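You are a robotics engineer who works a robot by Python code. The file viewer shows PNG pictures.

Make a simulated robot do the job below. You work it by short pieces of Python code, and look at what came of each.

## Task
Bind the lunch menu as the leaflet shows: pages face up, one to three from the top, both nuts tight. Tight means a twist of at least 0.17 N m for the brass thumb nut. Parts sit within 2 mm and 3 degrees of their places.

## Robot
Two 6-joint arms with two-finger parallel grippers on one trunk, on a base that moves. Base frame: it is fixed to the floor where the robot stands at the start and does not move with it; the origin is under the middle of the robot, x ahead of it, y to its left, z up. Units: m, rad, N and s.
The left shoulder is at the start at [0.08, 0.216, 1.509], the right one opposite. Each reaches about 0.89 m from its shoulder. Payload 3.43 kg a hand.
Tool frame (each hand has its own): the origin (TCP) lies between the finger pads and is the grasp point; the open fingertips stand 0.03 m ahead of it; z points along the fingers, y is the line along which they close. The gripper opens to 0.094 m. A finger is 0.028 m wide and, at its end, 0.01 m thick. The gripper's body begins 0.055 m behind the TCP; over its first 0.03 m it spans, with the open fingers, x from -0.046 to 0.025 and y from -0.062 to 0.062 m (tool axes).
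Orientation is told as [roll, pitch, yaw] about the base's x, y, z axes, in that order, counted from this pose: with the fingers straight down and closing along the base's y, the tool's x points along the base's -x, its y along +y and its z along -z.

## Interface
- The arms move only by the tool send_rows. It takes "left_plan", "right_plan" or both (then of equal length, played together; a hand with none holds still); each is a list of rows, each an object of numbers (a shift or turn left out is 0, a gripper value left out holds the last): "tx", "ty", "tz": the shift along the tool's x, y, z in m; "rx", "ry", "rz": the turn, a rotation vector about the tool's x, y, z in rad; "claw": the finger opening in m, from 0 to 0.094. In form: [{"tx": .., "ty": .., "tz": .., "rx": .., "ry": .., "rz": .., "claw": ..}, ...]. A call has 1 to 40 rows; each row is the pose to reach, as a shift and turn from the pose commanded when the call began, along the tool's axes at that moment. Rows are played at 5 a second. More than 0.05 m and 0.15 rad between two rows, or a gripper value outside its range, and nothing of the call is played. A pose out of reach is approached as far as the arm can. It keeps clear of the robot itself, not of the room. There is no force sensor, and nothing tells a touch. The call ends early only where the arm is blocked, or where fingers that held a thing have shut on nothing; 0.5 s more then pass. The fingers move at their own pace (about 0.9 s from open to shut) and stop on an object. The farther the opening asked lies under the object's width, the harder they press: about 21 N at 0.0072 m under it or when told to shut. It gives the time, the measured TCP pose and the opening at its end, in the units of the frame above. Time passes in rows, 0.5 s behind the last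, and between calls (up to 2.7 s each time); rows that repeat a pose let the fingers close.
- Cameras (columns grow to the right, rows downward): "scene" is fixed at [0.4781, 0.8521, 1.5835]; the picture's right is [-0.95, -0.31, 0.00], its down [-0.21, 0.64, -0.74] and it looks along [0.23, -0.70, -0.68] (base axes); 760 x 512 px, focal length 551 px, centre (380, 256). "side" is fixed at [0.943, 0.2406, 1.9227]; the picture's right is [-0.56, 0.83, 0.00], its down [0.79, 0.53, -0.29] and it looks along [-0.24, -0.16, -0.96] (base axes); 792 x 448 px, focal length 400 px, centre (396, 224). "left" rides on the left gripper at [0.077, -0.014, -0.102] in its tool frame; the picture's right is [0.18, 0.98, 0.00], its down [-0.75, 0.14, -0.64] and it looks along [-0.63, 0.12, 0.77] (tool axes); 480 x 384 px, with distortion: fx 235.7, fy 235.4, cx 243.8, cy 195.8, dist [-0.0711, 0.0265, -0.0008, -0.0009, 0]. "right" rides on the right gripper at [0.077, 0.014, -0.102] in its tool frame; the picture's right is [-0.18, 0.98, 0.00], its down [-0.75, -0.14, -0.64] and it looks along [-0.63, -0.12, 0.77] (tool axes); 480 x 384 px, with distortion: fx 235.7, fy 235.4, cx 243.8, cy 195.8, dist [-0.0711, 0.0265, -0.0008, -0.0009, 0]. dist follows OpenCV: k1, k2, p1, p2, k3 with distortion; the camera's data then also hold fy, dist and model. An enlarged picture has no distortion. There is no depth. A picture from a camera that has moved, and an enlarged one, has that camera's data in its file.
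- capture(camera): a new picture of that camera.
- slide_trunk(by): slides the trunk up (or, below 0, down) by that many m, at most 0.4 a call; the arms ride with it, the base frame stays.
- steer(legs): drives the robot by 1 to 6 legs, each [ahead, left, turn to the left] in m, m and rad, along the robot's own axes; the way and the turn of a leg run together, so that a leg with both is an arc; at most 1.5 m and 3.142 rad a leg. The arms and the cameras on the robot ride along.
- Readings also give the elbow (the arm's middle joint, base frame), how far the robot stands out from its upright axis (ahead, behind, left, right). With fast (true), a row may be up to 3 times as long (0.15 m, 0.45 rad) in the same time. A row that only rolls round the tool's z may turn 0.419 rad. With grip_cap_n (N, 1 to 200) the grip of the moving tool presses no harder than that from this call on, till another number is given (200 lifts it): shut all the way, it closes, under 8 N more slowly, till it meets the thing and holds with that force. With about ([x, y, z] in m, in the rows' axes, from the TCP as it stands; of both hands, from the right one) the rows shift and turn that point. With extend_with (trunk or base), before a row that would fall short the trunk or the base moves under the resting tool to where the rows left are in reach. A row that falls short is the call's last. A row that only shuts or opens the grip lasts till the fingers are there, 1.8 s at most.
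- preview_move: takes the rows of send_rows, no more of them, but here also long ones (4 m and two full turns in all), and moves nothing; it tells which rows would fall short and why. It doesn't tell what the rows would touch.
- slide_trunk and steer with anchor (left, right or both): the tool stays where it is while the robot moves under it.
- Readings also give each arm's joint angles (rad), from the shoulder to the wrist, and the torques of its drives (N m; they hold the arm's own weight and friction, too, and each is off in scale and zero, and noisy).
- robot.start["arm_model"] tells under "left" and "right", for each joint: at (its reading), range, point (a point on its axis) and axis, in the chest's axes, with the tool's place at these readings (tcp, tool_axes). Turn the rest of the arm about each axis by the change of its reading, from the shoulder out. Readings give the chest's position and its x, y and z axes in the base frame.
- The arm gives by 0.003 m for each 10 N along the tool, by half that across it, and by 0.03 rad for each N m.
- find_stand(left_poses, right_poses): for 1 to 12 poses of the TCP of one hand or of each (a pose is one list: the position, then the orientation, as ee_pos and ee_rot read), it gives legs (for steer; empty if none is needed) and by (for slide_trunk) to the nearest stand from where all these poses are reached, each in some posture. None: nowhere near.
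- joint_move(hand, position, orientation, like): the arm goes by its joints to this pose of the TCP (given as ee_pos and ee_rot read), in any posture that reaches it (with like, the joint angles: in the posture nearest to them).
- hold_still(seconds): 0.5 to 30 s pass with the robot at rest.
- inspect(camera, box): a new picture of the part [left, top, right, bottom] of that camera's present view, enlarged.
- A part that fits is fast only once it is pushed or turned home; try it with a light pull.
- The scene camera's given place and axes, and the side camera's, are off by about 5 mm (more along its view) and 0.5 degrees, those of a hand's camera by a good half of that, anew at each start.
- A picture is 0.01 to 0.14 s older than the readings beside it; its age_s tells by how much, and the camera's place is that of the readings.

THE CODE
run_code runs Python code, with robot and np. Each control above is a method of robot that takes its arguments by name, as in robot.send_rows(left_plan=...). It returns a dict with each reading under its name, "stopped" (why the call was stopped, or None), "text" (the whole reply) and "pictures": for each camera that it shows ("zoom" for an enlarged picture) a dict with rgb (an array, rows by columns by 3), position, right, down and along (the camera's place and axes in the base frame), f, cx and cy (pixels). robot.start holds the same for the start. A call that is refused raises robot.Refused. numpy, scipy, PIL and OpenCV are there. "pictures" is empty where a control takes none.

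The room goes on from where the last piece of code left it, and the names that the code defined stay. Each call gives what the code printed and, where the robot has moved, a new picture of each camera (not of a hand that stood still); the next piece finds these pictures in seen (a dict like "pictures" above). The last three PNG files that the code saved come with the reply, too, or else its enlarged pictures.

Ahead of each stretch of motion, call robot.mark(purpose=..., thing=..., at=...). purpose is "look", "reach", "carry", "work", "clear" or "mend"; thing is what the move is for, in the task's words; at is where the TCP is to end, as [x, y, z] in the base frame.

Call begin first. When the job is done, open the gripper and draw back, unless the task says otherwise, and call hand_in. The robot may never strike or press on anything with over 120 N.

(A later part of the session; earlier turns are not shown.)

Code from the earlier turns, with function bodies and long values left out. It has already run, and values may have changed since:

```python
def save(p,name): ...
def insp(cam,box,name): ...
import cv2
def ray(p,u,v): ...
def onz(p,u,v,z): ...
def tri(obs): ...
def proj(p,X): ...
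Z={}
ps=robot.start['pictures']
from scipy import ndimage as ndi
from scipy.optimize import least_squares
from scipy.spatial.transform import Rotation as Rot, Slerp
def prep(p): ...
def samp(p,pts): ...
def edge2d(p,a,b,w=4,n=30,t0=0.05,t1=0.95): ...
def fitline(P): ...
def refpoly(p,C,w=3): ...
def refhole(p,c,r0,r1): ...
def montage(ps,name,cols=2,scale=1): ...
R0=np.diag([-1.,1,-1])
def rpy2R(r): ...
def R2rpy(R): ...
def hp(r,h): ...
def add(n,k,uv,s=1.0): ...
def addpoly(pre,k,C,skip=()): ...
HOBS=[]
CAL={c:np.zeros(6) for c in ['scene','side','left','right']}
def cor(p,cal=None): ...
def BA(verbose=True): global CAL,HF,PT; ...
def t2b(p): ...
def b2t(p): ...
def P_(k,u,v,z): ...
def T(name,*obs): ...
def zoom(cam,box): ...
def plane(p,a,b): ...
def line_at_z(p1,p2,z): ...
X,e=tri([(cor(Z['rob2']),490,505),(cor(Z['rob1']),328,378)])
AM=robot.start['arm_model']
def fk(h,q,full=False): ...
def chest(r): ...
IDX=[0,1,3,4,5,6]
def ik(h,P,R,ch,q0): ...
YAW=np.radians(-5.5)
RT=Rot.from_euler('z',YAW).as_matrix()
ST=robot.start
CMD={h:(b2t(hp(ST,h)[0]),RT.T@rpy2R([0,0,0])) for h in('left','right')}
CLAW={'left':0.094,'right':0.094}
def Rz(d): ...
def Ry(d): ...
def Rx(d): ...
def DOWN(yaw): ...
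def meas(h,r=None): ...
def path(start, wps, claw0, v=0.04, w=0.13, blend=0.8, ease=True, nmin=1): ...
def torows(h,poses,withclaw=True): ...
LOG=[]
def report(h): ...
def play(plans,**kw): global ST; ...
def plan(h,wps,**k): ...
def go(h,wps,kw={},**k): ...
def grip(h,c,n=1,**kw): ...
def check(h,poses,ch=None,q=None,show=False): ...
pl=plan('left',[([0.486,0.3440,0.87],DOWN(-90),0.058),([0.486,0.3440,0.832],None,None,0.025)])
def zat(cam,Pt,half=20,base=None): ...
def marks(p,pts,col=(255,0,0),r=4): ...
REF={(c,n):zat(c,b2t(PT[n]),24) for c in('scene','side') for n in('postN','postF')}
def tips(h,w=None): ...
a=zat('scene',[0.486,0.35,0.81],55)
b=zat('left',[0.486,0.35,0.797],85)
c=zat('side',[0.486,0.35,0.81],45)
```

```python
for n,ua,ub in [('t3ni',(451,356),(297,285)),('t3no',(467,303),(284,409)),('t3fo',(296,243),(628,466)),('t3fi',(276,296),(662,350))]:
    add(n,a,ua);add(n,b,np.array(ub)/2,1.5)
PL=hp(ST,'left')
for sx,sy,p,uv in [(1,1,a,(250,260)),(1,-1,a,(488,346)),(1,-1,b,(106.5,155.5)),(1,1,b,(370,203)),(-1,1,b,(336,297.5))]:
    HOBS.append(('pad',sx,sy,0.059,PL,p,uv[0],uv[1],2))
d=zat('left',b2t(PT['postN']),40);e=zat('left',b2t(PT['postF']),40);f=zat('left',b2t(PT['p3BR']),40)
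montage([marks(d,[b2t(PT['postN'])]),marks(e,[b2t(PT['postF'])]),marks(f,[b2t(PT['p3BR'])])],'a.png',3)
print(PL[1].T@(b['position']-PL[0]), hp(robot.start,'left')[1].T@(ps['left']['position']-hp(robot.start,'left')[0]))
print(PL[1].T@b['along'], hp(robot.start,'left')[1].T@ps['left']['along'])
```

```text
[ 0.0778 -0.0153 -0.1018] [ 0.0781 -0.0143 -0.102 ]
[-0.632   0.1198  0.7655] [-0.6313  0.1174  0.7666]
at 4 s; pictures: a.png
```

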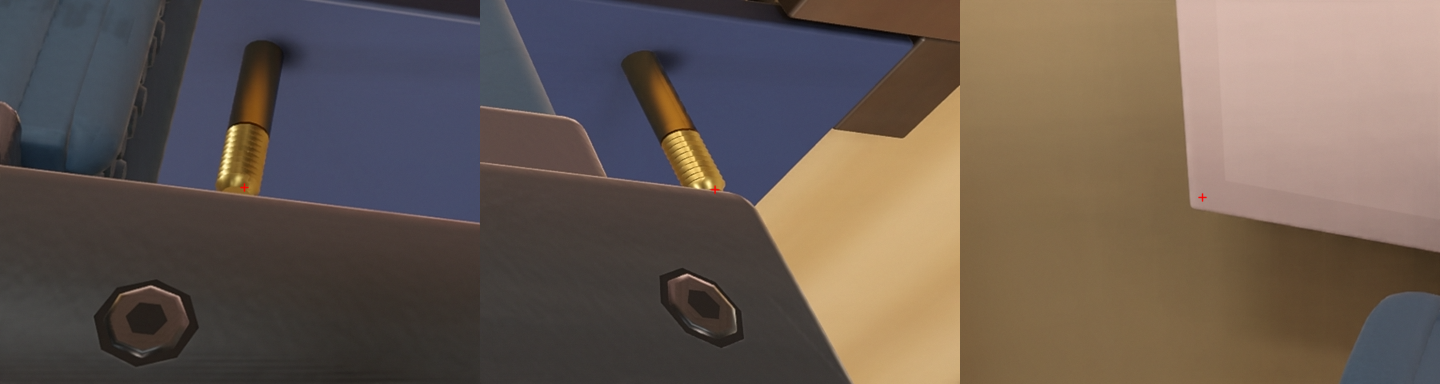

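```python
def orth(M):
    U,_,Vt=np.linalg.svd(M);return U@Vt
MOUNT={'left':(np.array([0.0774,-0.0145,-0.1017]),orth(np.array([[0.1837,0.983,0],[-0.7538,0.1408,-0.642],[-0.631,0.118,0.7668]]).T)),
       'right':(np.array([0.0774,0.0145,-0.1017]),orth(np.array([[-0.1837,0.983,0],[-0.7538,-0.1408,-0.642],[-0.631,-0.118,0.7668]]).T))}
def handfromcam(p):
    M=orth(np.array([p['right'],p['down'],p['along']]).T);t,Rm=MOUNT[p['cam']];R=M@Rm.T;return np.array(p['position'])-R@t,R
for p in(ps['left'],ps['right'],b): P,R=handfromcam(p);print(P,b2t(P),R2rpy(RT.T@R))
P,R=fk('left',ST['left_joint angles']);c_=chest(ST);print('fk',b2t(c_[0]+c_[1]@P),R2rpy(RT.T@c_[1]@R),'read',meas('left')[0],R2rpy(meas('left')[1]))
add('p3BR',f,(231,207),2.5)
HOBS=[(k,sx,sy,w,handfromcam(p) if p['cam'] in MOUNT else P,p,u,v,s) for k,sx,sy,w,P,p,u,v,s in HOBS]
for (c,n),uv in {('scene','postN'):(374,257),('scene','postF'):(383,258),('side','postN'):(401.5,223),('side','postF'):(389.5,221)}.items(): add(n,REF[c,n],uv,1.2)
s=BA(False);print(np.sqrt(np.mean(s.fun**2)),np.abs(s.fun).max(),CAL,HF)
for n in ['postN','postF','p3hB','p3hT','p3BR','p3TR','t3ni','t3no','t3fo','t3fi','p1hT','p1hB','p1TR','bkBL']: print(n,b2t(PT[n]))
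T('padfar',(a,250,260),(b,370,203));T('padnear',(a,488,346),(b,106.5,155.5))
```

```text
[0.4408 0.3277 0.9925] [0.4074 0.3685 0.9925] [ 0.0004 -0.0004  0.0959]
[ 0.4159 -0.4303  0.9923] [ 0.4552 -0.3884  0.9923] [0.0003 0.0004 0.096 ]
[0.516  0.2965 0.833 ] [0.4852 0.3446 0.833 ] [-0.0045 -0.0008 -1.5686]
fk [0.4865 0.3441 0.8328] [-0.003  -0.0008 -1.5692] read [0.4858 0.3444 0.8327] [-0.005  0.001 -1.571]
0.49522794550744687 3.22127912544056 {'scene': array([-0.0055,  0.0016,  0.0023,  0.0039,  0.0009, -0.0056]), 'side': array([-0.0006,  0.0006,  0.0035,  0.0013, -0.0007,  0.0033]), 'left': array([ 0.0004, -0.0029, -0.0038, -0.0001,  0.003 , -0.0019]), 'right': array([ 0.0003, -0.0005,  0.0025, -0.0016,  0.0018, -0.0007])} [ 0.0136  0.0006  0.0299  0.0075  0.0154 -0.0468]
postN [0.462  0.2769 0.8117]
postF [0.6218 0.277  0.8117]
p3hB [0.4654 0.4934 0.7946]
p3hT [0.6254 0.4935 0.7947]
p3BR [0.4235 0.3594 0.7946]
p3TR [0.6676 0.3601 0.7946]
t3ni [0.4632 0.3597 0.7964]
t3no [0.4637 0.3445 0.7977]
t3fo [0.5078 0.3414 0.7928]
t3fi [0.5073 0.3582 0.7931]
p1hT [0.8059 0.0541 0.7811]
p1hB [0.9658 0.0543 0.7811]
p1TR [0.7639 0.1874 0.7809]
bkBL [0.4169 0.2898 0.7843]
padfar [0.5148 0.3591 0.8051] [0.1 0.1]
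padnear [0.4552 0.3592 0.8049] [0.1 0.1]
at 4 s; pictures: none, as the robot has not moved
```

```python
go('left',[([0.4857,0.3438,0.8200],None,None,0.006)])
grip('left',0.0)
def snap(cam):
    p=robot.capture(camera=cam)['pictures'][cam];p['cam']=cam;return p
BOXL=[170,95,320,200]
g0=zoom('left',BOXL);a=zat('scene',[0.486,0.35,0.80],45)
montage([g0,a],'a.png')
```

```text
left t 5.1 P [0.4863 0.3443 0.8213] err mm [0.6 0.5 1.3] deg [ 0.06  0.29 -0.01] w 0.0591 q [0.182, 0.375, 0.0, 0.792, -0.002, -1.171, -1.847] tau [0.21, 10.56, 0.71, 4.03, 0.02, -0.23, 0.01] chest z 1.5078
left t 6.4 P [0.4861 0.3439 0.821 ] err mm [0.4 0.1 1. ] deg [ 0.06  0.17 -0.01] w 0.0431 q [0.182, 0.374, 0.0, 0.792, 0.0, -1.168, -1.845] tau [-0.11, 10.43, 0.53, 3.47, -0.04, -0.29, -0.02] chest z 1.5078
at 6 s; pictures: scene, left, side, a.png
```

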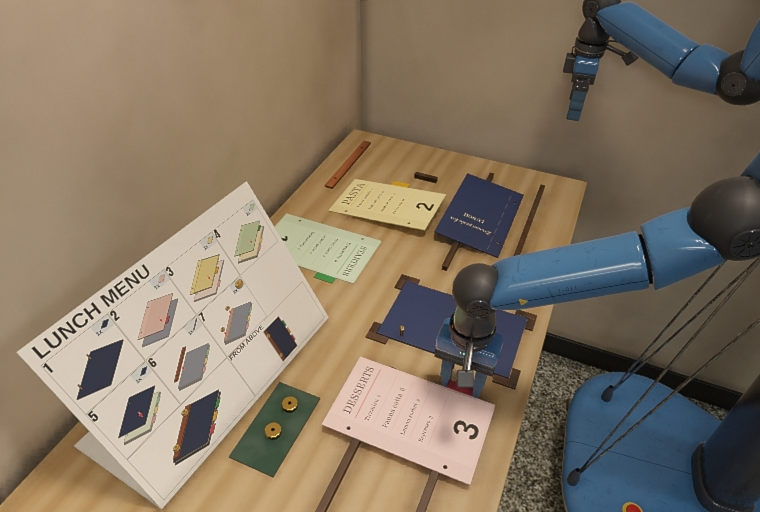

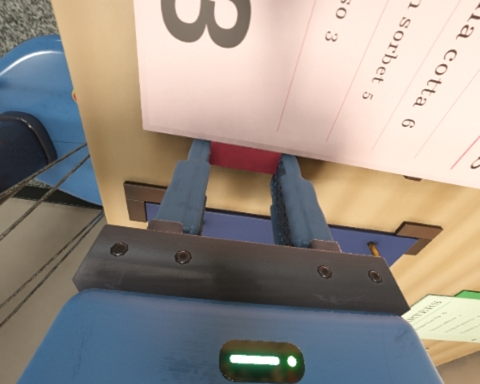

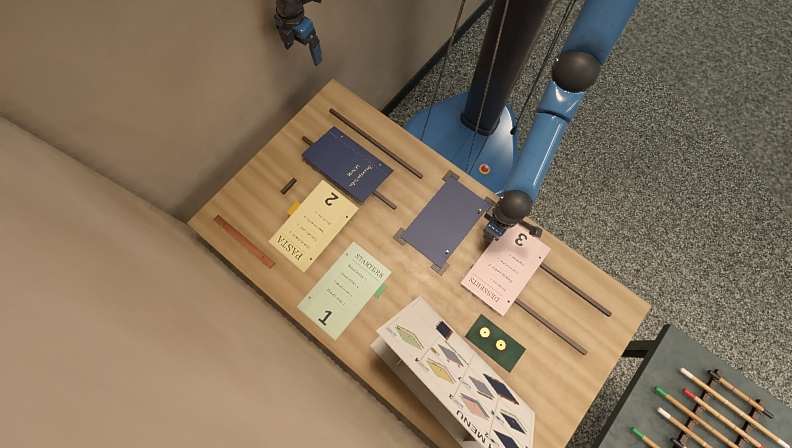

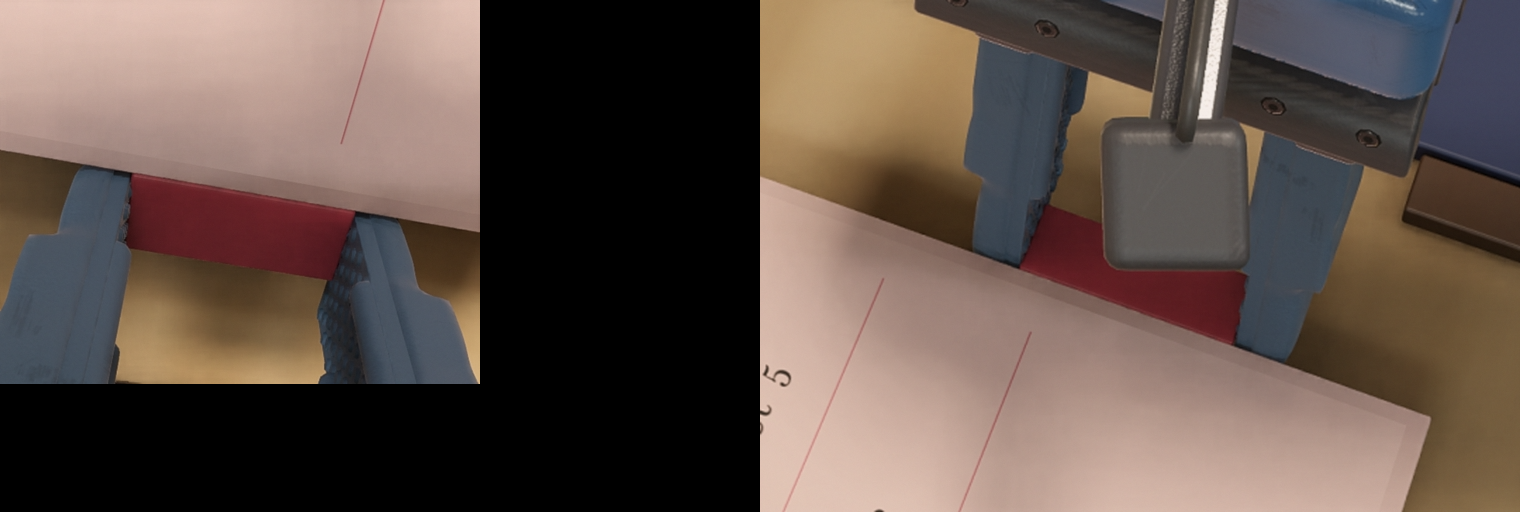

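```python
def findhole(p,X,thr=14):
    c=proj(cor(p),t2b(X));sc=p['f']/((t2b(X)-p['position'])@p['along'])/1000
    f=cv2.GaussianBlur(p['rgb'].astype(np.float32),(0,0),1.5);H,W=f.shape[:2];yy,xx=np.mgrid[:H,:W];rr=np.hypot(xx+.5-c[0],yy+.5-c[1])/sc
    col=np.median(f[(rr>4)&(rr<9)],0);m=np.linalg.norm(f-col,axis=2)>thr
    m=ndi.binary_opening(ndi.binary_fill_holes(m),iterations=2);lab,n=ndi.label(m);best=None
    for i in range(1,n+1):
        k=lab==i;A=k.sum()/sc**2
        if 12<A<70:
            q=np.array([xx[k].mean()+.5,yy[k].mean()+.5]);dd=np.linalg.norm(q-c)
            if best is None or dd<best[0]: best=(dd,q,A,k)
    im=p['rgb'].copy()
    if best is not None: cv2.drawContours(im,cv2.findContours(best[3].astype(np.uint8),cv2.RETR_EXTERNAL,cv2.CHAIN_APPROX_NONE)[0],-1,(0,255,255),1)
    return (None if best is None else best[1]),im
def holes(Xs,thr=28,name='a.png'):
    out=[];ims=[];global HP;HP=[]
    for X in Xs:
        ob=[]
        for cam in('scene','side'):
            p=zat(cam,X,24 if cam=='scene' else 20);q,im=findhole(p,X,thr);HP.append(p);H,W=im.shape[:2];ims.append(im[H//2-150:H//2+150,W//2-180:W//2+180])
            if q is not None: ob.append((cor(p),*q))
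        if len(ob)==2: Y,e=tri(ob);out.append(b2t(Y));print('hole',out[-1],'pred diff mm',np.round((out[-1]-X)*1000,1),'res',round(e[0]*1000,2))
        else: out.append(None);print('hole not found',len(ob))
    montage(ims,name,4);return out
H0=holes([b2t(PT['p3hB']),b2t(PT['p3hT'])],name='b.png')
robot.mark(purpose='carry',thing='page three',at=list(t2b([0.482,0.127,0.812])))
go('left',[(CMD['left'][0]+[0,0,0.030],None,None,0.012)])
H1=holes([h+[0,0,0.029] for h in H0])
montage([g0,zoom('left',BOXL)],'c.png')
```

```text
hole [0.4652 0.493  0.7948] pred diff mm [-0.2 -0.4  0.2] res 0.02
hole [0.6252 0.4935 0.7953] pred diff mm [-0.2 -0.   0.6] res 0.0
left t 7.8 P [0.4863 0.344  0.8505] err mm [0.6 0.2 0.5] deg [ 0.    0.17 -0.01] w 0.0431 q [0.183, 0.316, 0.0, 0.988, 0.0, -1.306, -1.847] tau [0.24, 10.31, 0.64, 4.09, -0.03, -0.16, -0.04] chest z 1.5078
hole [0.4651 0.4935 0.8247] pred diff mm [-0.1  0.5  0.9] res 0.0
hole [0.6252 0.4941 0.8252] pred diff mm [-0.1  0.6  0.9] res 0.01
at 8 s; pictures: scene, left, side, b.png, a.png, c.png
```

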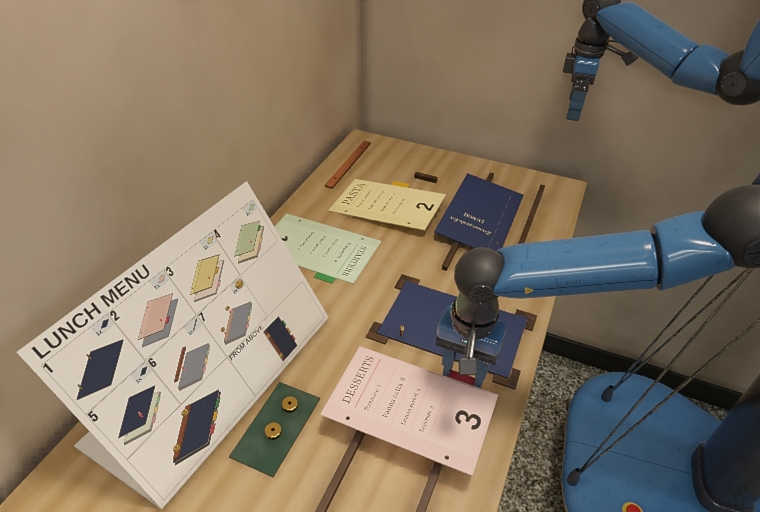

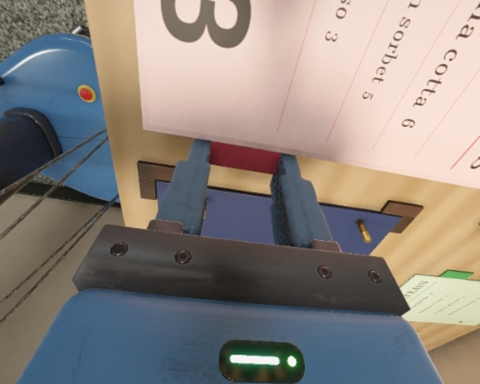

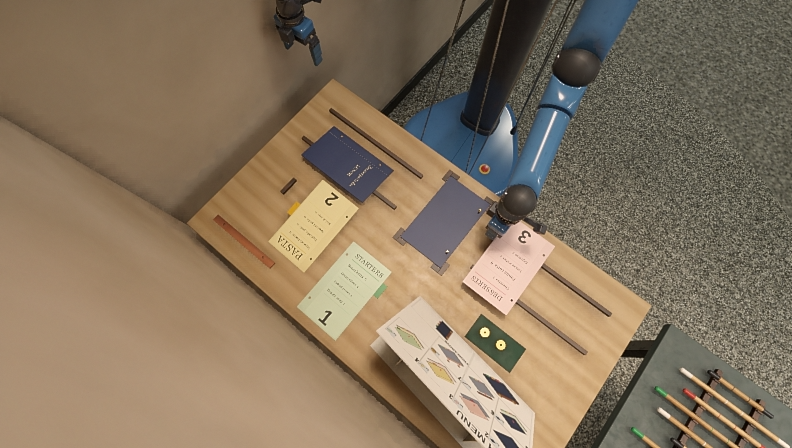

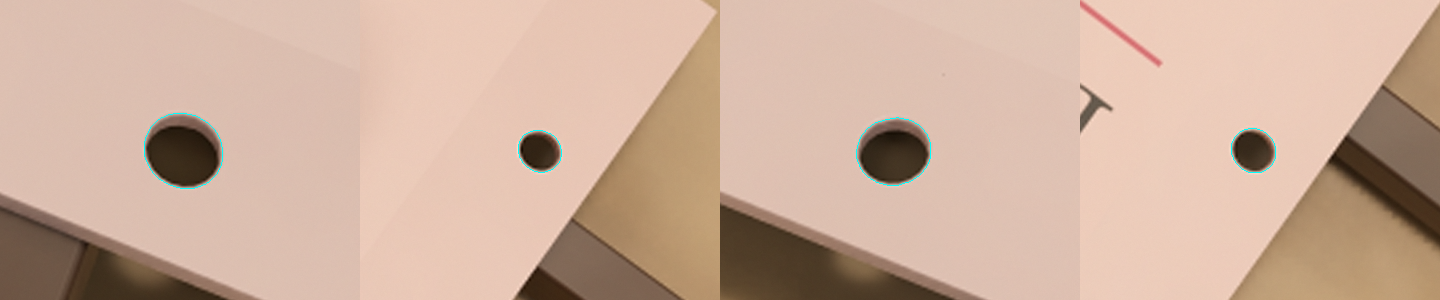

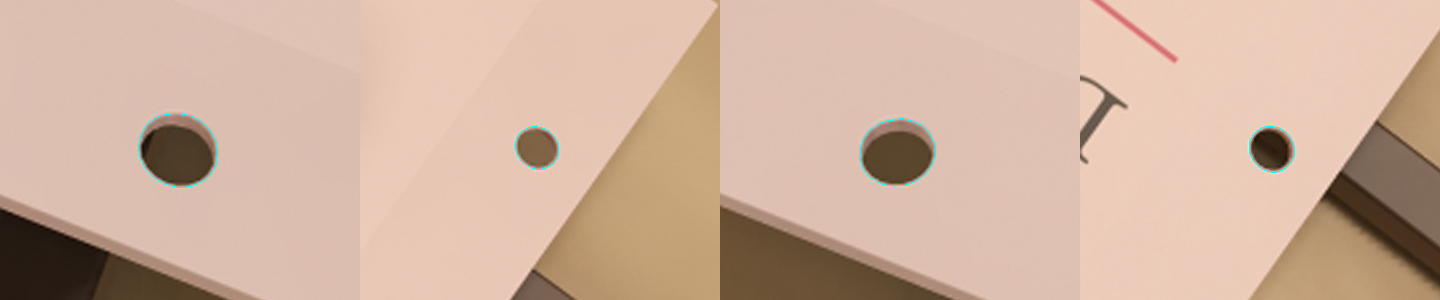

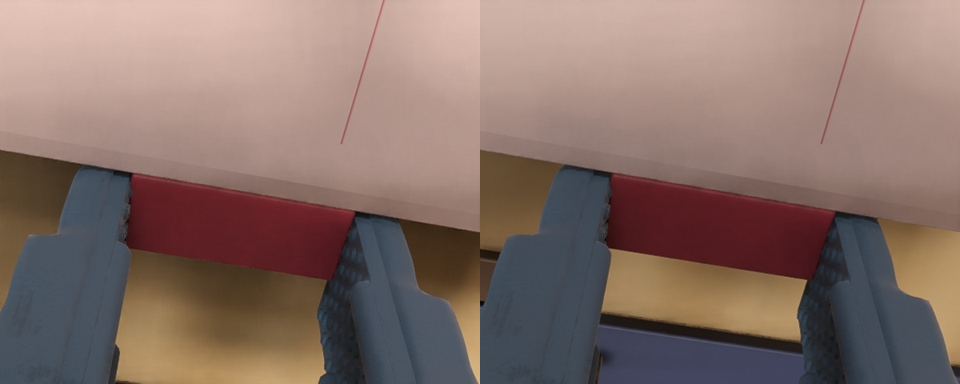

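```python
POST=[b2t(PT['postN']),b2t(PT['postF'])]
def align(h,H,z):
    m=(H[0]+H[1])/2;d=H[1]-H[0];e=POST[1]-POST[0];a=np.degrees(np.arctan2(e[1],e[0])-np.arctan2(d[1],d[0]))
    t=(POST[0]+POST[1])/2;t[2]=z;print('shift mm',np.round((t-m)*1000,2),'yaw',round(a,2))
    return t+Rz(a)@(CMD[h][0]-m),Rz(a)@CMD[h][1]
def over(z): return [np.r_[p[:2],z] for p in POST]
P,R=align('left',H1,0.8165)
go('left',[(np.r_[P[0],P[1]+0.03,CMD['left'][0][2]],R,None,0.03),(P,R,None,0.02)])
H=holes(over(0.8165));align('left',H,0.8165)
```

```text
shift mm [  -3.23 -216.87   -8.42] yaw -0.16
left t 10.2 P [0.4824 0.126  0.8435] err mm [ 0.4 -1.1  1.9] deg [0.11 0.06 0.27] w 0.0431 q [-0.319, 0.288, 0.0, 1.002, 0.002, -1.293, -1.344] tau [0.4, 10.31, 0.49, 3.93, 0.01, -0.04, -0.04] chest z 1.5078
hole [0.4609 0.2752 0.8172] pred diff mm [-1.  -1.6  0.7] res 0.08
hole [0.6209 0.2758 0.8176] pred diff mm [-0.9 -1.1  1.1] res 0.11
shift mm [ 0.97  1.38 -0.91] yaw -0.17
at 10 s; pictures: scene, left, side, a.png
```

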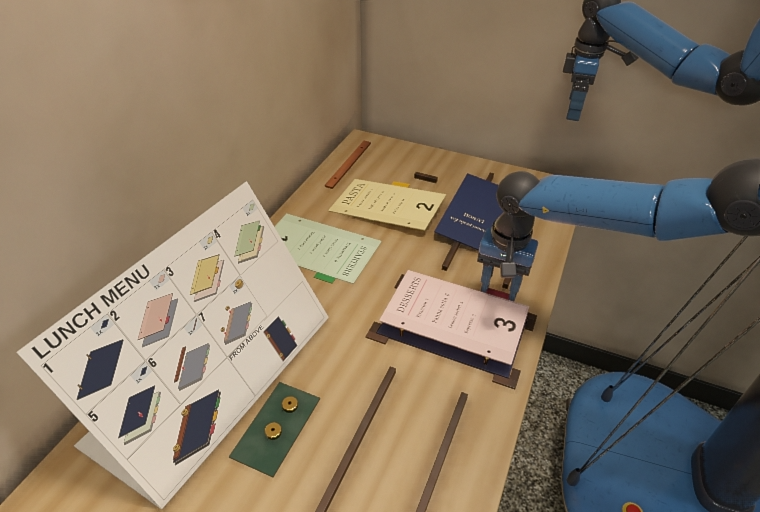

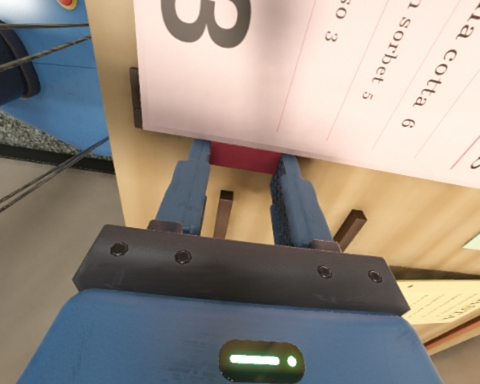

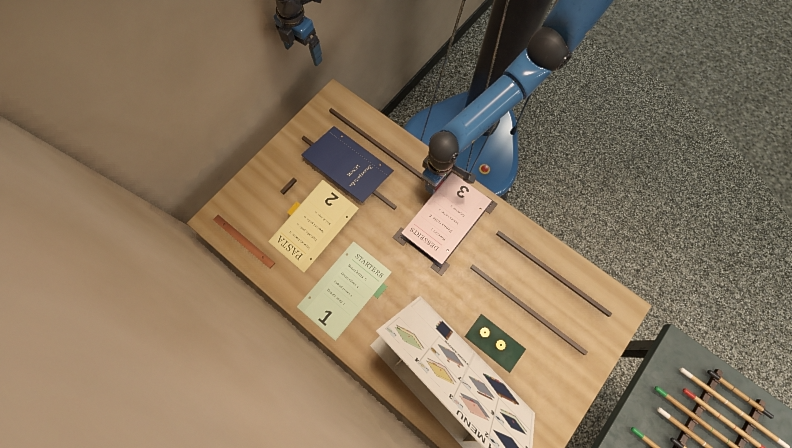

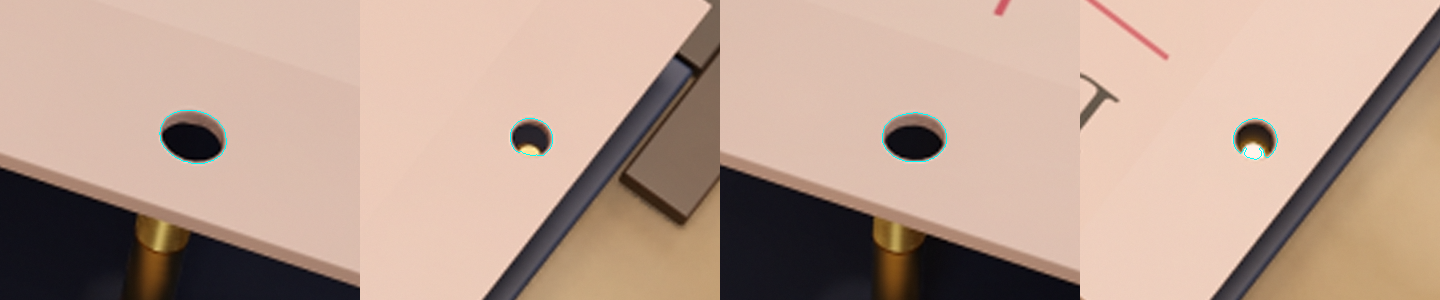

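```python
def findhole(p,X,thr=14):
    c=proj(cor(p),t2b(X));sc=p['f']/((t2b(X)-p['position'])@p['along'])/1000
    f=cv2.GaussianBlur(p['rgb'].astype(np.float32),(0,0),1.5);H,W=f.shape[:2];yy,xx=np.mgrid[:H,:W];rr=np.hypot(xx+.5-c[0],yy+.5-c[1])/sc
    col=np.median(f[(rr>4)&(rr<9)],0);m=np.linalg.norm(f-col,axis=2)>thr
    m=ndi.binary_opening(ndi.binary_fill_holes(ndi.binary_closing(m,iterations=3)),iterations=2);lab,n=ndi.label(m);best=None
    for i in range(1,n+1):
        k=lab==i;A=k.sum()/sc**2
        if 10<A<70:
            hull=cv2.convexHull(np.c_[xx[k],yy[k]].astype(np.int32));M=cv2.moments(hull)
            q=np.array([M['m10'],M['m01']])/M['m00']+.5;dd=np.linalg.norm(q-c)
            if best is None or dd<best[0]: best=(dd,q,A,hull)
    im=p['rgb'].copy()
    if best is not None: cv2.drawContours(im,[best[3]],-1,(0,255,255),1)
    return (None if best is None else best[1]),im
H=holes(over(0.8165));P,R=align('left',H,0.8138)
go('left',[(P,R,None,0.004)])
H=holes(over(0.8138));align('left',H,0.8138)
```

```text
hole [0.4609 0.2752 0.8172] pred diff mm [-1.  -1.6  0.7] res 0.08
hole [0.621  0.2759 0.8176] pred diff mm [-0.9 -1.1  1.1] res 0.06
shift mm [ 0.95  1.37 -3.6 ] yaw -0.19
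left t 10.9 P [0.4824 0.1293 0.8386] err mm [-0.1  0.7  0.6] deg [-0.06  0.17  0.11] w 0.0431 q [-0.312, 0.295, 0.0, 0.979, 0.002, -1.278, -1.361] tau [0.74, 9.68, 0.73, 3.64, -0.14, -0.06, 0.01] chest z 1.5078
hole [0.4629 0.2783 0.8133] pred diff mm [ 0.9  1.4 -0.5] res 0.01
hole [0.6229 0.2774 0.8135] pred diff mm [ 1.1  0.5 -0.3] res 0.01
shift mm [-1.02 -0.93  0.39] yaw 0.34
at 11 s; pictures: scene, left, side, a.png
```

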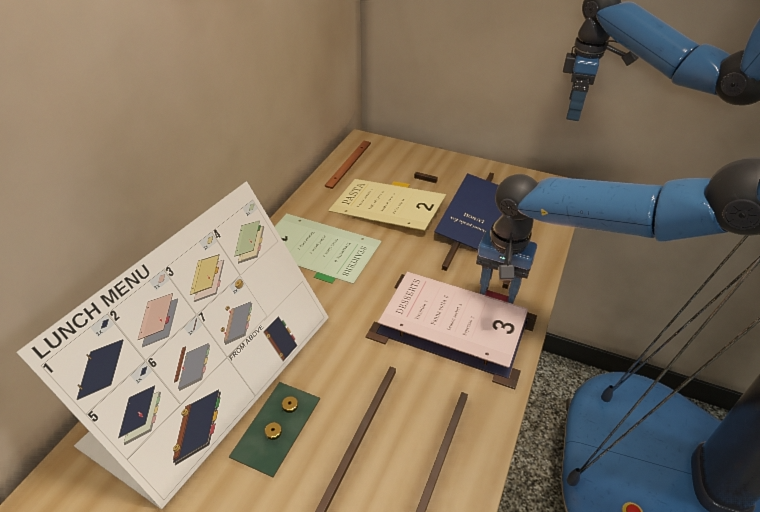

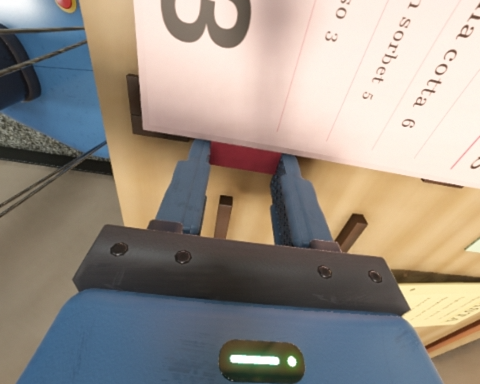

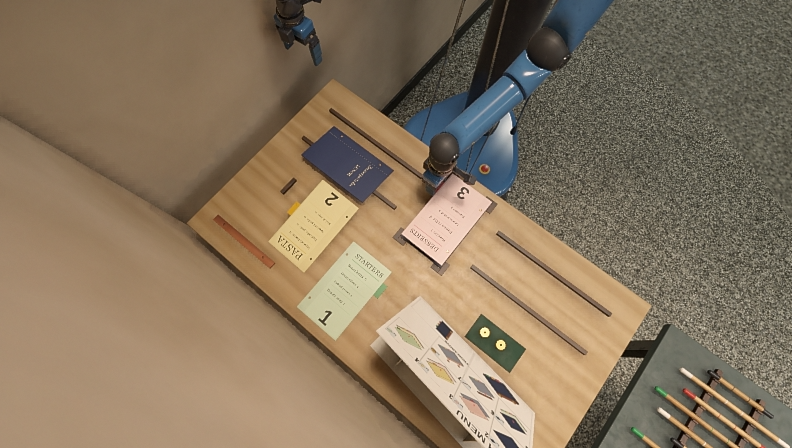

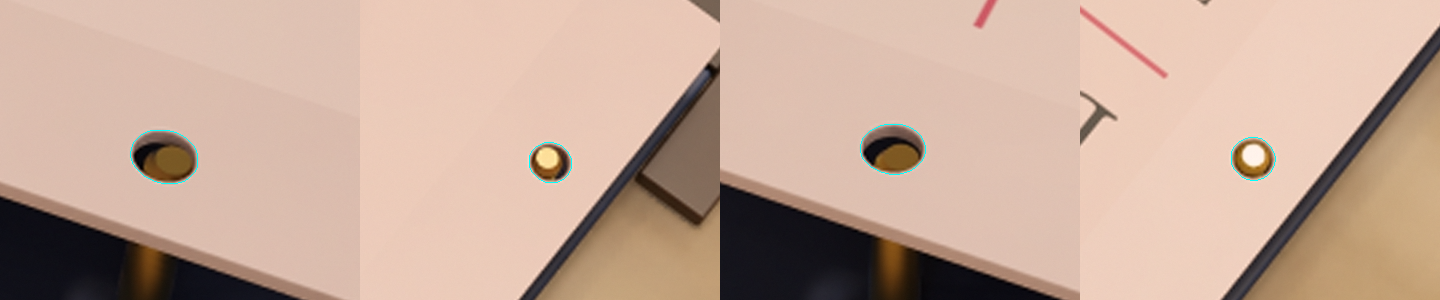

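```python
def align(h,H,z,g=1.0):
    m=(H[0]+H[1])/2;d=H[1]-H[0];e=POST[1]-POST[0];a=np.degrees(np.arctan2(e[1],e[0])-np.arctan2(d[1],d[0]));a=(a+180)%360-180
    t=(POST[0]+POST[1])/2;t[2]=z;print('shift mm',np.round((t-m)*1000,2),'yaw',round(a,2))
    t[:2]=m[:2]+g*(t-m)[:2];a*=g
    return t+Rz(a)@(CMD[h][0]-m),Rz(a)@CMD[h][1]
P,R=align('left',H,0.8128,0.4)
play({'left':[(P,R,None),(P-[0,0,.001],R,None),(P-[0,0,.003],R,None),(P-[0,0,.005],R,None)]})
def lookposts(z,name='a.png',half=24):
    ims=[]
    for X in over(z):
        for cam in('scene','side'):
            p=zat(cam,X,half);im=marks(p,[X+[0.0035*np.cos(a),0.0035*np.sin(a),0] for a in(0,np.pi/2,np.pi)]+[X+[d,0.011,0] for d in(-.012,.012)],r=3);H_,W=im.shape[:2];ims.append(im[H_//2-190:H_//2+190,W//2-190:W//2+190])
    montage(ims,name,4)
lookposts(0.8078);montage([g0,zoom('left',BOXL)],'c.png')
```

```text
shift mm [-1.02 -0.93 -0.61] yaw 0.34
left t 12.0 P [0.482  0.1278 0.8331] err mm [-0.5 -0.4  0.7] deg [-0.17  0.17 -0.03] w 0.0431 q [-0.314, 0.307, 0.0, 0.941, 0.003, -1.25, -1.358] tau [-0.27, 10.76, 0.42, 4.06, -0.04, -0.25, -0.01] chest z 1.5078
at 12 s; pictures: scene, left, side, a.png, c.png
```

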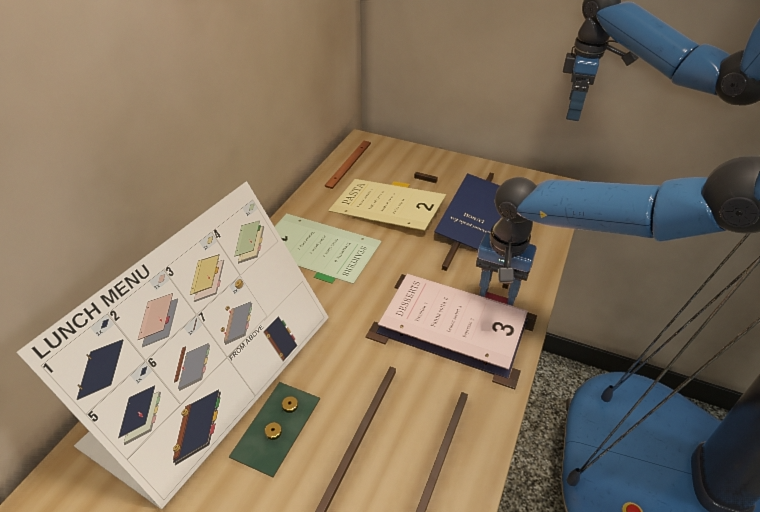

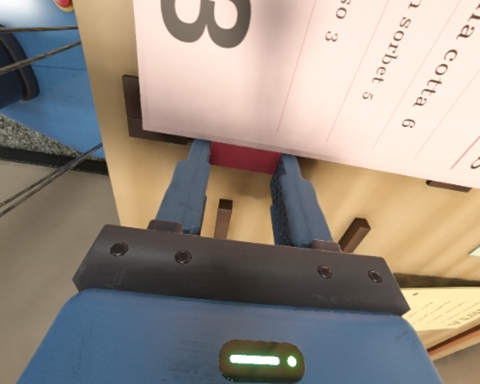

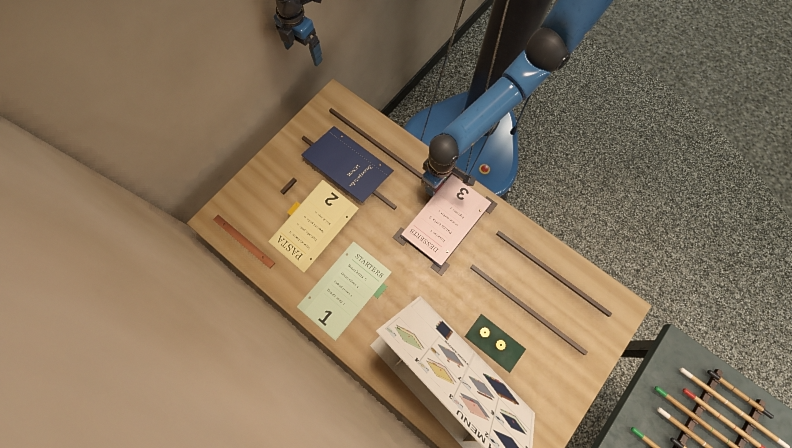

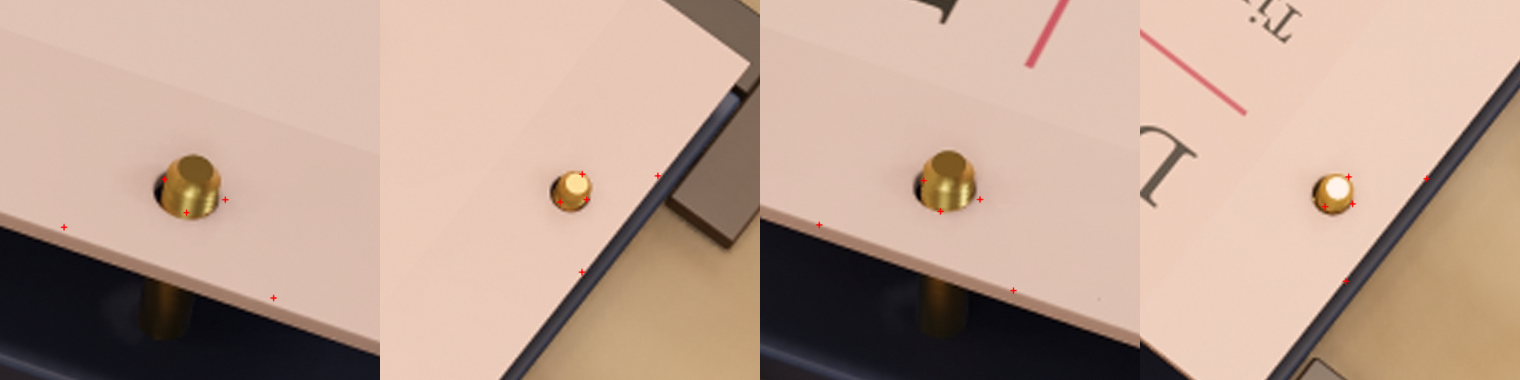

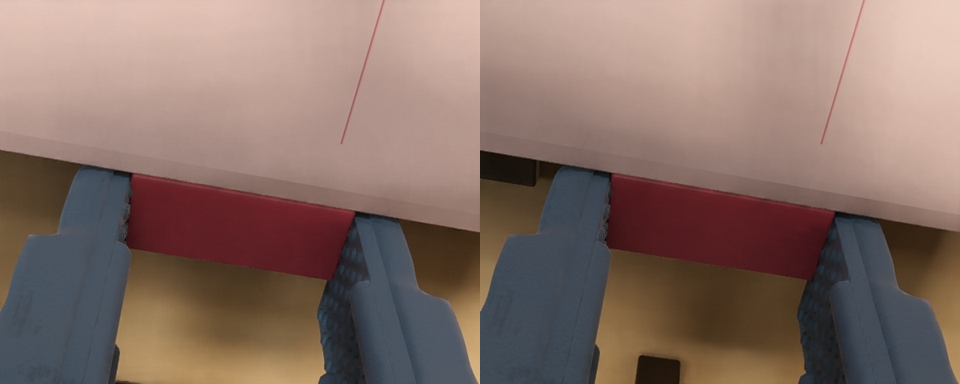

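```python
P=CMD['left'][0].copy()
go('left',[(P+[-0.0006,0,-0.004],None,None,0.004),(np.r_[P[0]-0.0006,P[1],0.8142],None,None,0.006)])
robot.mark(purpose='clear',thing='page three',at=list(t2b([0.50,0.22,0.95])))
P,R=CMD['left']
play({'left':[(P,R,0.054)]+path((P,R),[(P+[0,0,0.05],None,None,0.025),([0.52,0.20,0.95],DOWN(-45))],0.054)})
lookposts(0.786)
save(zat('scene',[0.542,0.21,0.786],95),'b.png')
```

```text
left t 13.4 P [0.4802 0.1272 0.8154] err mm [-1.6 -0.9  1.2] deg [-0.06  0.23 -0.2 ] w 0.0431 q [-0.314, 0.337, 0.0, 0.834, 0.003, -1.175, -1.36] tau [0.49, 10.54, 0.38, 3.65, -0.04, 0.09, 0.01] chest z 1.5078
left t 16.7 P [0.5198 0.2015 0.9516] err mm [-0.2  1.5  1.6] deg [-0.08 -0.16 -0.03] w 0.0541 q [-0.14, 0.297, 0.0, 1.34, 0.002, -1.634, -0.744] tau [-0.43, 10.08, 0.52, 4.21, -0.04, -0.28, -0.03] chest z 1.5078
at 17 s; pictures: scene, left, side, a.png, b.png
```

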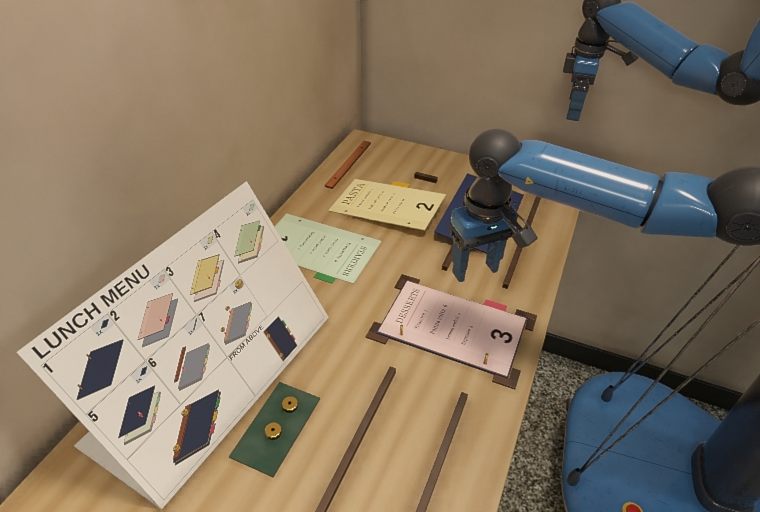

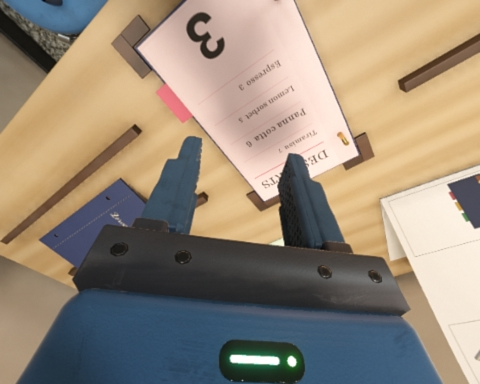

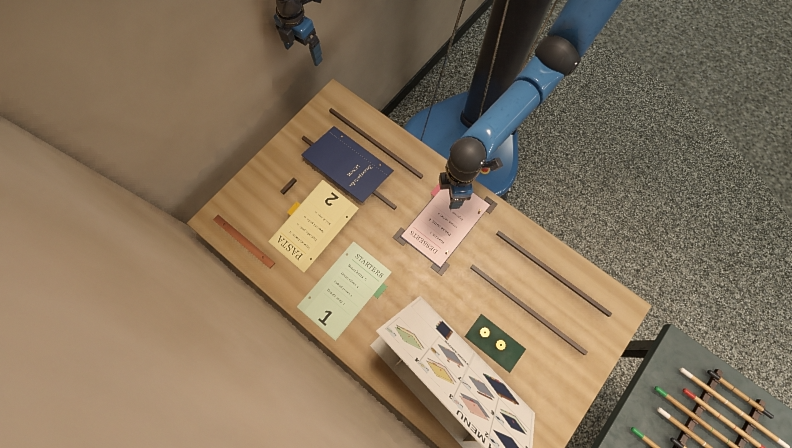

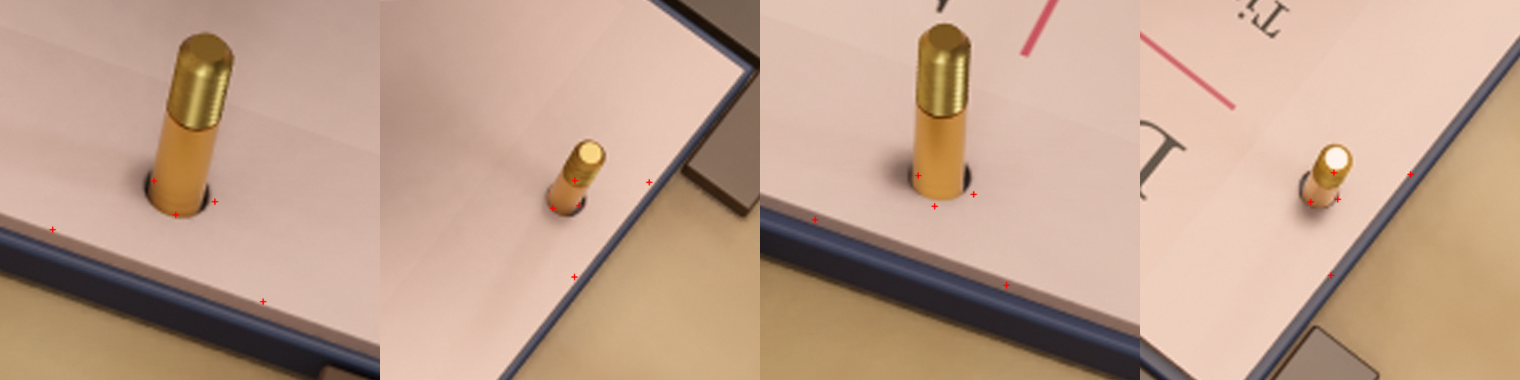

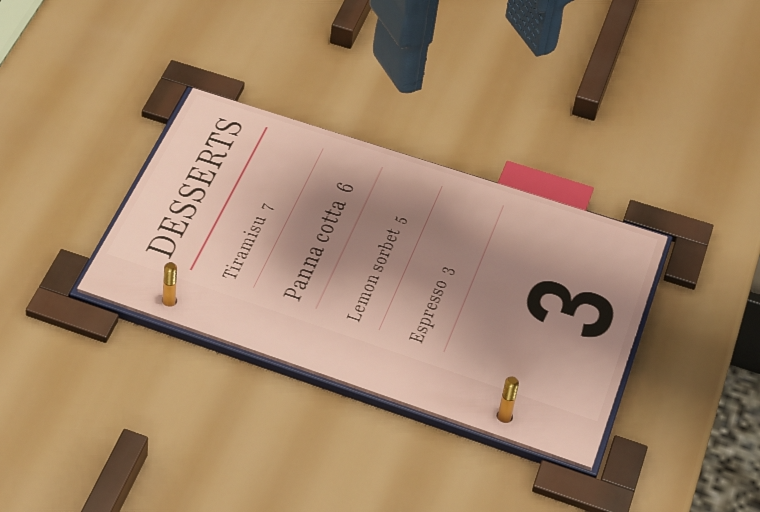

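```python
def SIDE(yaw,pitch,flip=1):
    z=np.array([np.cos(np.radians(pitch)),0,-np.sin(np.radians(pitch))]);y=flip*np.array([np.sin(np.radians(pitch)),0,np.cos(np.radians(pitch))])
    return Rz(yaw)@np.c_[np.cross(y,z),y,z]
def margin(h,q):
    rg=np.array(AM[h]['range'])[IDX];return np.minimum(q[IDX]-rg[:,0],rg[:,1]-q[IDX])
def stand(dx,dy,hd,z): return np.array([dx,dy,z]),Rz(hd)
def trial(ch,pitch=45,flip=1,show=False):
    seq=[('p2',[0.80,-0.166,0.823],Ry(5.7)@DOWN(-90)),('p2p',[0.542,0.128,0.817],DOWN(-90)),('m',[0.7,0.15,0.87],DOWN(0)),('p1',[0.826,0.203,0.81],DOWN(90)),('m',[0.75,0.05,0.87],DOWN(0)),('p1p',[0.602,0.128,0.818],DOWN(-90)),
     ('m',[0.66,0,0.9],DOWN(-90)),('cv',[0.637,-0.134,0.84],SIDE(180,pitch,flip)),('cv2',[0.622,-0.134,0.895],SIDE(180,pitch,flip)),('cvp',[0.542,0.13,0.83],SIDE(90,6,flip)),('m',[0.7,-0.05,0.9],SIDE(90,50,flip)),('st',[0.967,-0.208,0.811],DOWN(-90)),('stp',[0.542,0.277,0.823],DOWN(0))]
    q=np.array(ST['right_joint angles']);prev=CMD['right'];o=[]
    for n,P,R in seq:
        em=0
        for p,r,_ in path(prev,[(P,R)],0,v=0.12,w=0.4,ease=False): q,e=ik('right',t2b(p),RT@r,ch,q)
        prev=(P,R)
        if n!='m': o.append(f"{n}:{e*1000:.0f}/{margin('right',q).min():.2f}")
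        if show: print(n,q[IDX].round(2),round(e*1000,1),'elbow',b2t(ch[0]+ch[1]@fk('right',q,True)[2][3]).round(3))
    print(' '.join(o))
print(SIDE(180,90,1).round(2),SIDE(180,90,-1).round(2),DOWN(-90).round(2))
for dx,dy,hd,z in [(0.2,0,15,1.27),(0.2,0,22,1.27),(0.21,-0.02,20,1.30),(0.2,0,25,1.32)]:
    print(dx,dy,hd,z);trial(stand(dx,dy,hd,z),45,-1)
trial(stand(0.2,0,20,1.28),45,-1,True)
```

```text
[[-0. -1. -0.]
 [-1.  0.  0.]
 [ 0.  0. -1.]] [[ 0.  1. -0.]
 [ 1. -0.  0.]
 [ 0. -0. -1.]] [[-0.  1.  0.]
 [ 1.  0.  0.]
 [ 0.  0. -1.]]
0.2 0 15 1.27
p2:13/0.02 p2p:11/0.02 p1:0/0.38 p1p:8/0.02 cv:155/0.02 cv2:184/0.02 cvp:11/0.02 st:0/0.49 stp:0/0.06
0.2 0 22 1.27
p2:18/0.02 p2p:12/0.02 p1:0/0.29 p1p:11/0.02 cv:155/0.02 cv2:183/0.02 cvp:8/0.02 st:0/0.40 stp:0/0.02
0.21 -0.02 20 1.3
p2:2/0.02 p2p:0/0.05 p1:0/0.41 p1p:0/0.06 cv:137/0.02 cv2:166/0.02 cvp:0/0.05 st:0/0.47 stp:0/0.14
0.2 0 25 1.32
p2:0/0.07 p2p:0/0.11 p1:0/0.41 p1p:0/0.11 cv:126/0.02 cv2:156/0.02 cvp:0/0.13 st:0/0.57 stp:0/0.16
p2 [ 0.5   0.3   1.63 -0.01 -1.99  1.51] 10.9 elbow [ 0.505 -0.149  0.944]
p2p [-0.54 -0.06  2.07  0.   -1.99  2.56] 6.1 elbow [ 0.372 -0.129  0.916]
m [-0.27  0.28  1.79  0.   -1.99  0.71] 21.3 elbow [ 0.467 -0.052  0.942]
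p1 [-0.19  0.68  0.99  0.   -1.67 -0.93] 0.0 elbow [0.57  0.012 1.022]
m [-0.01  0.24  1.85  0.   -1.99  0.46] 24.2 elbow [ 0.472 -0.087  0.937]
p1p [-0.4   0.04  1.96  0.   -1.99  2.42] 4.8 elbow [ 0.398 -0.102  0.92 ]
m [ 0.   -0.08  2.29  0.   -1.99  2.02] 50.6 elbow [ 0.37  -0.138  0.916]
cv [ 0.43 -0.13  1.95  0.02 -1.99  1.6 ] 149.2 elbow [ 0.353 -0.141  0.916]
cv2 [ 0.43 -0.26  2.22  0.03 -1.99  1.61] 178.4 elbow [ 0.305 -0.142  0.921]
cvp [ 0.08 -0.43  1.84  1.54 -1.2   2.98] 4.8 elbow [ 0.253 -0.183  0.936]
m [ 0.67 -0.03  2.03  0.84 -1.98  2.98] 76.0 elbow [ 0.39  -0.147  0.917]
st [ 0.56  0.82  0.73 -0.   -1.55  1.46] 0.0 elbow [ 0.652 -0.173  1.06 ]
stp [-0.72  0.31  1.64  0.   -1.95  1.17] 0.0 elbow [ 0.421 -0.007  0.946]
p2:11/0.02 p2p:6/0.02 p1:0/0.34 p1p:5/0.02 cv:149/0.02 cv2:178/0.02 cvp:5/0.02 st:0/0.46 stp:0/0.06
at 17 s; pictures: none, as the robot has not moved
```

```python
for dx,dy,hd,z in [(0.2,0,15,1.36),(0.2,0,25,1.38),(0.2,0,30,1.40),(0.2,0,15,1.42),(0.2,0,15,1.46),(0.2,0,15,1.505)]:
    print(dx,dy,hd,z);trial(stand(dx,dy,hd,z),45,-1)
def bestik(h,P,R,ch,n=6):
    best=None
    for q0 in [[0,.3,0,1.2,0,-1.5,0],[.3,.3,0,1.2,1,-1.5,1.5],[.3,.3,0,1.2,1,-1.5,-1.5],[0,.3,0,1.2,-1,-1.5,1.5],[0,.3,0,1.2,-1,-1.5,-1.5]][:n]:
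        q,e=ik(h,t2b(P),RT@R,ch,q0);k=(round(e,4),-margin(h,q).min())
        if best is None or k<best[0]: best=(k,q)
    return best[1],best[0][0],-best[0][1]
for z in(1.40,1.45,1.505):
  for yaw in(180,160,140,125):
    print(z,yaw,[ (pitch,)+tuple(np.round(bestik('right',[0.64,-0.15,0.835],SIDE(yaw,pitch,-1),stand(0.2,0,20,z),2)[1:],3).tolist()) for pitch in(20,30,45,55,65)])
```

```text
0.2 0 15 1.36
p2:0/0.23 p2p:0/0.24 p1:4/0.18 p1p:129/0.02 cv:77/0.02 cv2:114/0.02 cvp:92/0.02 st:19/0.18 stp:77/0.02
0.2 0 25 1.38
p2:0/0.26 p2p:0/0.30 p1:0/0.65 p1p:0/0.30 cv:86/0.02 cv2:122/0.02 cvp:0/0.32 st:11/0.18 stp:91/0.02
0.2 0 30 1.4
p2:0/0.31 p2p:0/0.37 p1:0/0.67 p1p:0/0.36 cv:71/0.02 cv2:109/0.02 cvp:0/0.40 st:13/0.18 stp:93/0.02
0.2 0 15 1.42
p2:0/0.43 p2p:0/0.43 p1:28/0.18 p1p:102/0.02 cv:47/0.02 cv2:82/0.02 cvp:53/0.02 st:44/0.18 stp:51/0.02
0.2 0 15 1.46
p2:0/0.58 p2p:0/0.46 p1:48/0.18 p1p:81/0.02 cv:27/0.02 cv2:62/0.02 cvp:27/0.02 st:63/0.18 stp:32/0.02
0.2 0 15 1.505
p2:0/0.57 p2p:0/0.46 p1:72/0.18 p1p:56/0.02 cv:3/0.02 cv2:39/0.02 cvp:2/0.18 st:86/0.18 stp:8/0.02
1.4 180 [(20, 0.006, 0.02), (30, 0.024, 0.02), (45, 0.059, 0.02), (55, 0.042, 0.02), (65, 0.017, 0.02)]
1.4 160 [(20, 0.004, 0.02), (30, 0.027, 0.02), (45, 0.058, 0.02), (55, 0.039, 0.02), (65, 0.014, 0.02)]
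1.4 140 [(20, 0.012, 0.02), (30, 0.037, 0.02), (45, 0.046, 0.02), (55, 0.027, 0.02), (65, 0.005, 0.02)]
1.4 125 [(20, 0.023, 0.02), (30, 0.046, 0.02), (45, 0.03, 0.02), (55, 0.013, 0.02), (65, 0.0, 0.048)]
1.45 180 [(20, 0.025, 0.039), (30, 0.0, 0.121), (45, 0.014, 0.02), (55, 0.003, 0.02), (65, 0.0, 0.101)]
1.45 160 [(20, 0.022, 0.05), (30, 0.0, 0.041), (45, 0.013, 0.02), (55, 0.0, 0.02), (65, 0.0, 0.112)]
1.45 140 [(20, 0.014, 0.087), (30, 0.003, 0.02), (45, 0.005, 0.02), (55, 0.0, 0.061), (65, 0.0, 0.151)]
1.45 125 [(20, 0.003, 0.128), (30, 0.004, 0.02), (45, 0.0, 0.046), (55, 0.0, 0.114), (65, 0.0, 0.2)]
1.505 180 [(20, 0.055, 0.183), (30, 0.03, 0.183), (45, 0.0, 0.24), (55, 0.0, 0.222), (65, 0.0, 0.292)]
1.505 160 [(20, 0.052, 0.183), (30, 0.028, 0.183), (45, 0.0, 0.234), (55, 0.0, 0.229), (65, 0.0, 0.301)]
1.505 140 [(20, 0.044, 0.183), (30, 0.02, 0.183), (45, 0.0, 0.233), (55, 0.0, 0.258), (65, 0.0, 0.335)]
1.505 125 [(20, 0.034, 0.183), (30, 0.011, 0.183), (45, 0.0, 0.254), (55, 0.0, 0.299), (65, 0.0, 0.378)]
at 17 s; pictures: none, as the robot has not moved
```

```python
def resync(hands=('left','right')):
    for h in hands: CMD[h]=meas(h)
robot.mark(purpose='reach',thing='page two',at=list(t2b([0.803,-0.168,0.821])))
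ST=robot.steer(legs=[[0.188,-0.02,0.436]]);print(ST['text']);resync()
print(b2t(chest(ST)[0]),CMD['left'][0],CMD['right'][0])
```

```text
time_s: 19.2
left_ee_pos: [0.6107, 0.3825, 0.9527]
left_ee_rot: [0.002, -0.006, -0.452]
left_gripper_width: 0.0541
left_joint angles: [-0.14, 0.297, 0.0, 1.34, 0.002, -1.634, -0.745]
left_joint torques: [0.15, 10.41, 0.49, 4.21, -0.03, -0.12, 0.01]
left_elbow: [0.3059, 0.2934, 1.1748]
right_ee_pos: [0.7446, -0.1965, 0.9945]
right_ee_rot: [0.0, -0.001, 0.433]
right_gripper_width: 0.0941
right_joint angles: [0.569, 0.126, 0.0, 1.7, 0.0, -1.826, -0.569]
right_joint torques: [-0.06, 10.56, -0.5, 6.84, 0.17, 0.04, 0.02]
right_elbow: [0.4283, -0.1506, 1.1542]
trunk travel left (down, up): [-0.84, 0.0]
robot x, y, heading: [0.188, 0.0223, 0.434]
stands out: [0.588, 0.385, 0.344, 0.493]
chest position: [0.1858, 0.0202, 1.5075]
chest axes: [[0.9076, 0.4199, 0.0015], [-0.4199, 0.9076, 0.0003], [-0.0012, -0.0009, 1.0]]
[0.183  0.0379 1.5075] [0.5712 0.4393 0.9527] [ 0.76   -0.1242  0.9945]
at 19 s; pictures: scene, right, left, side
```

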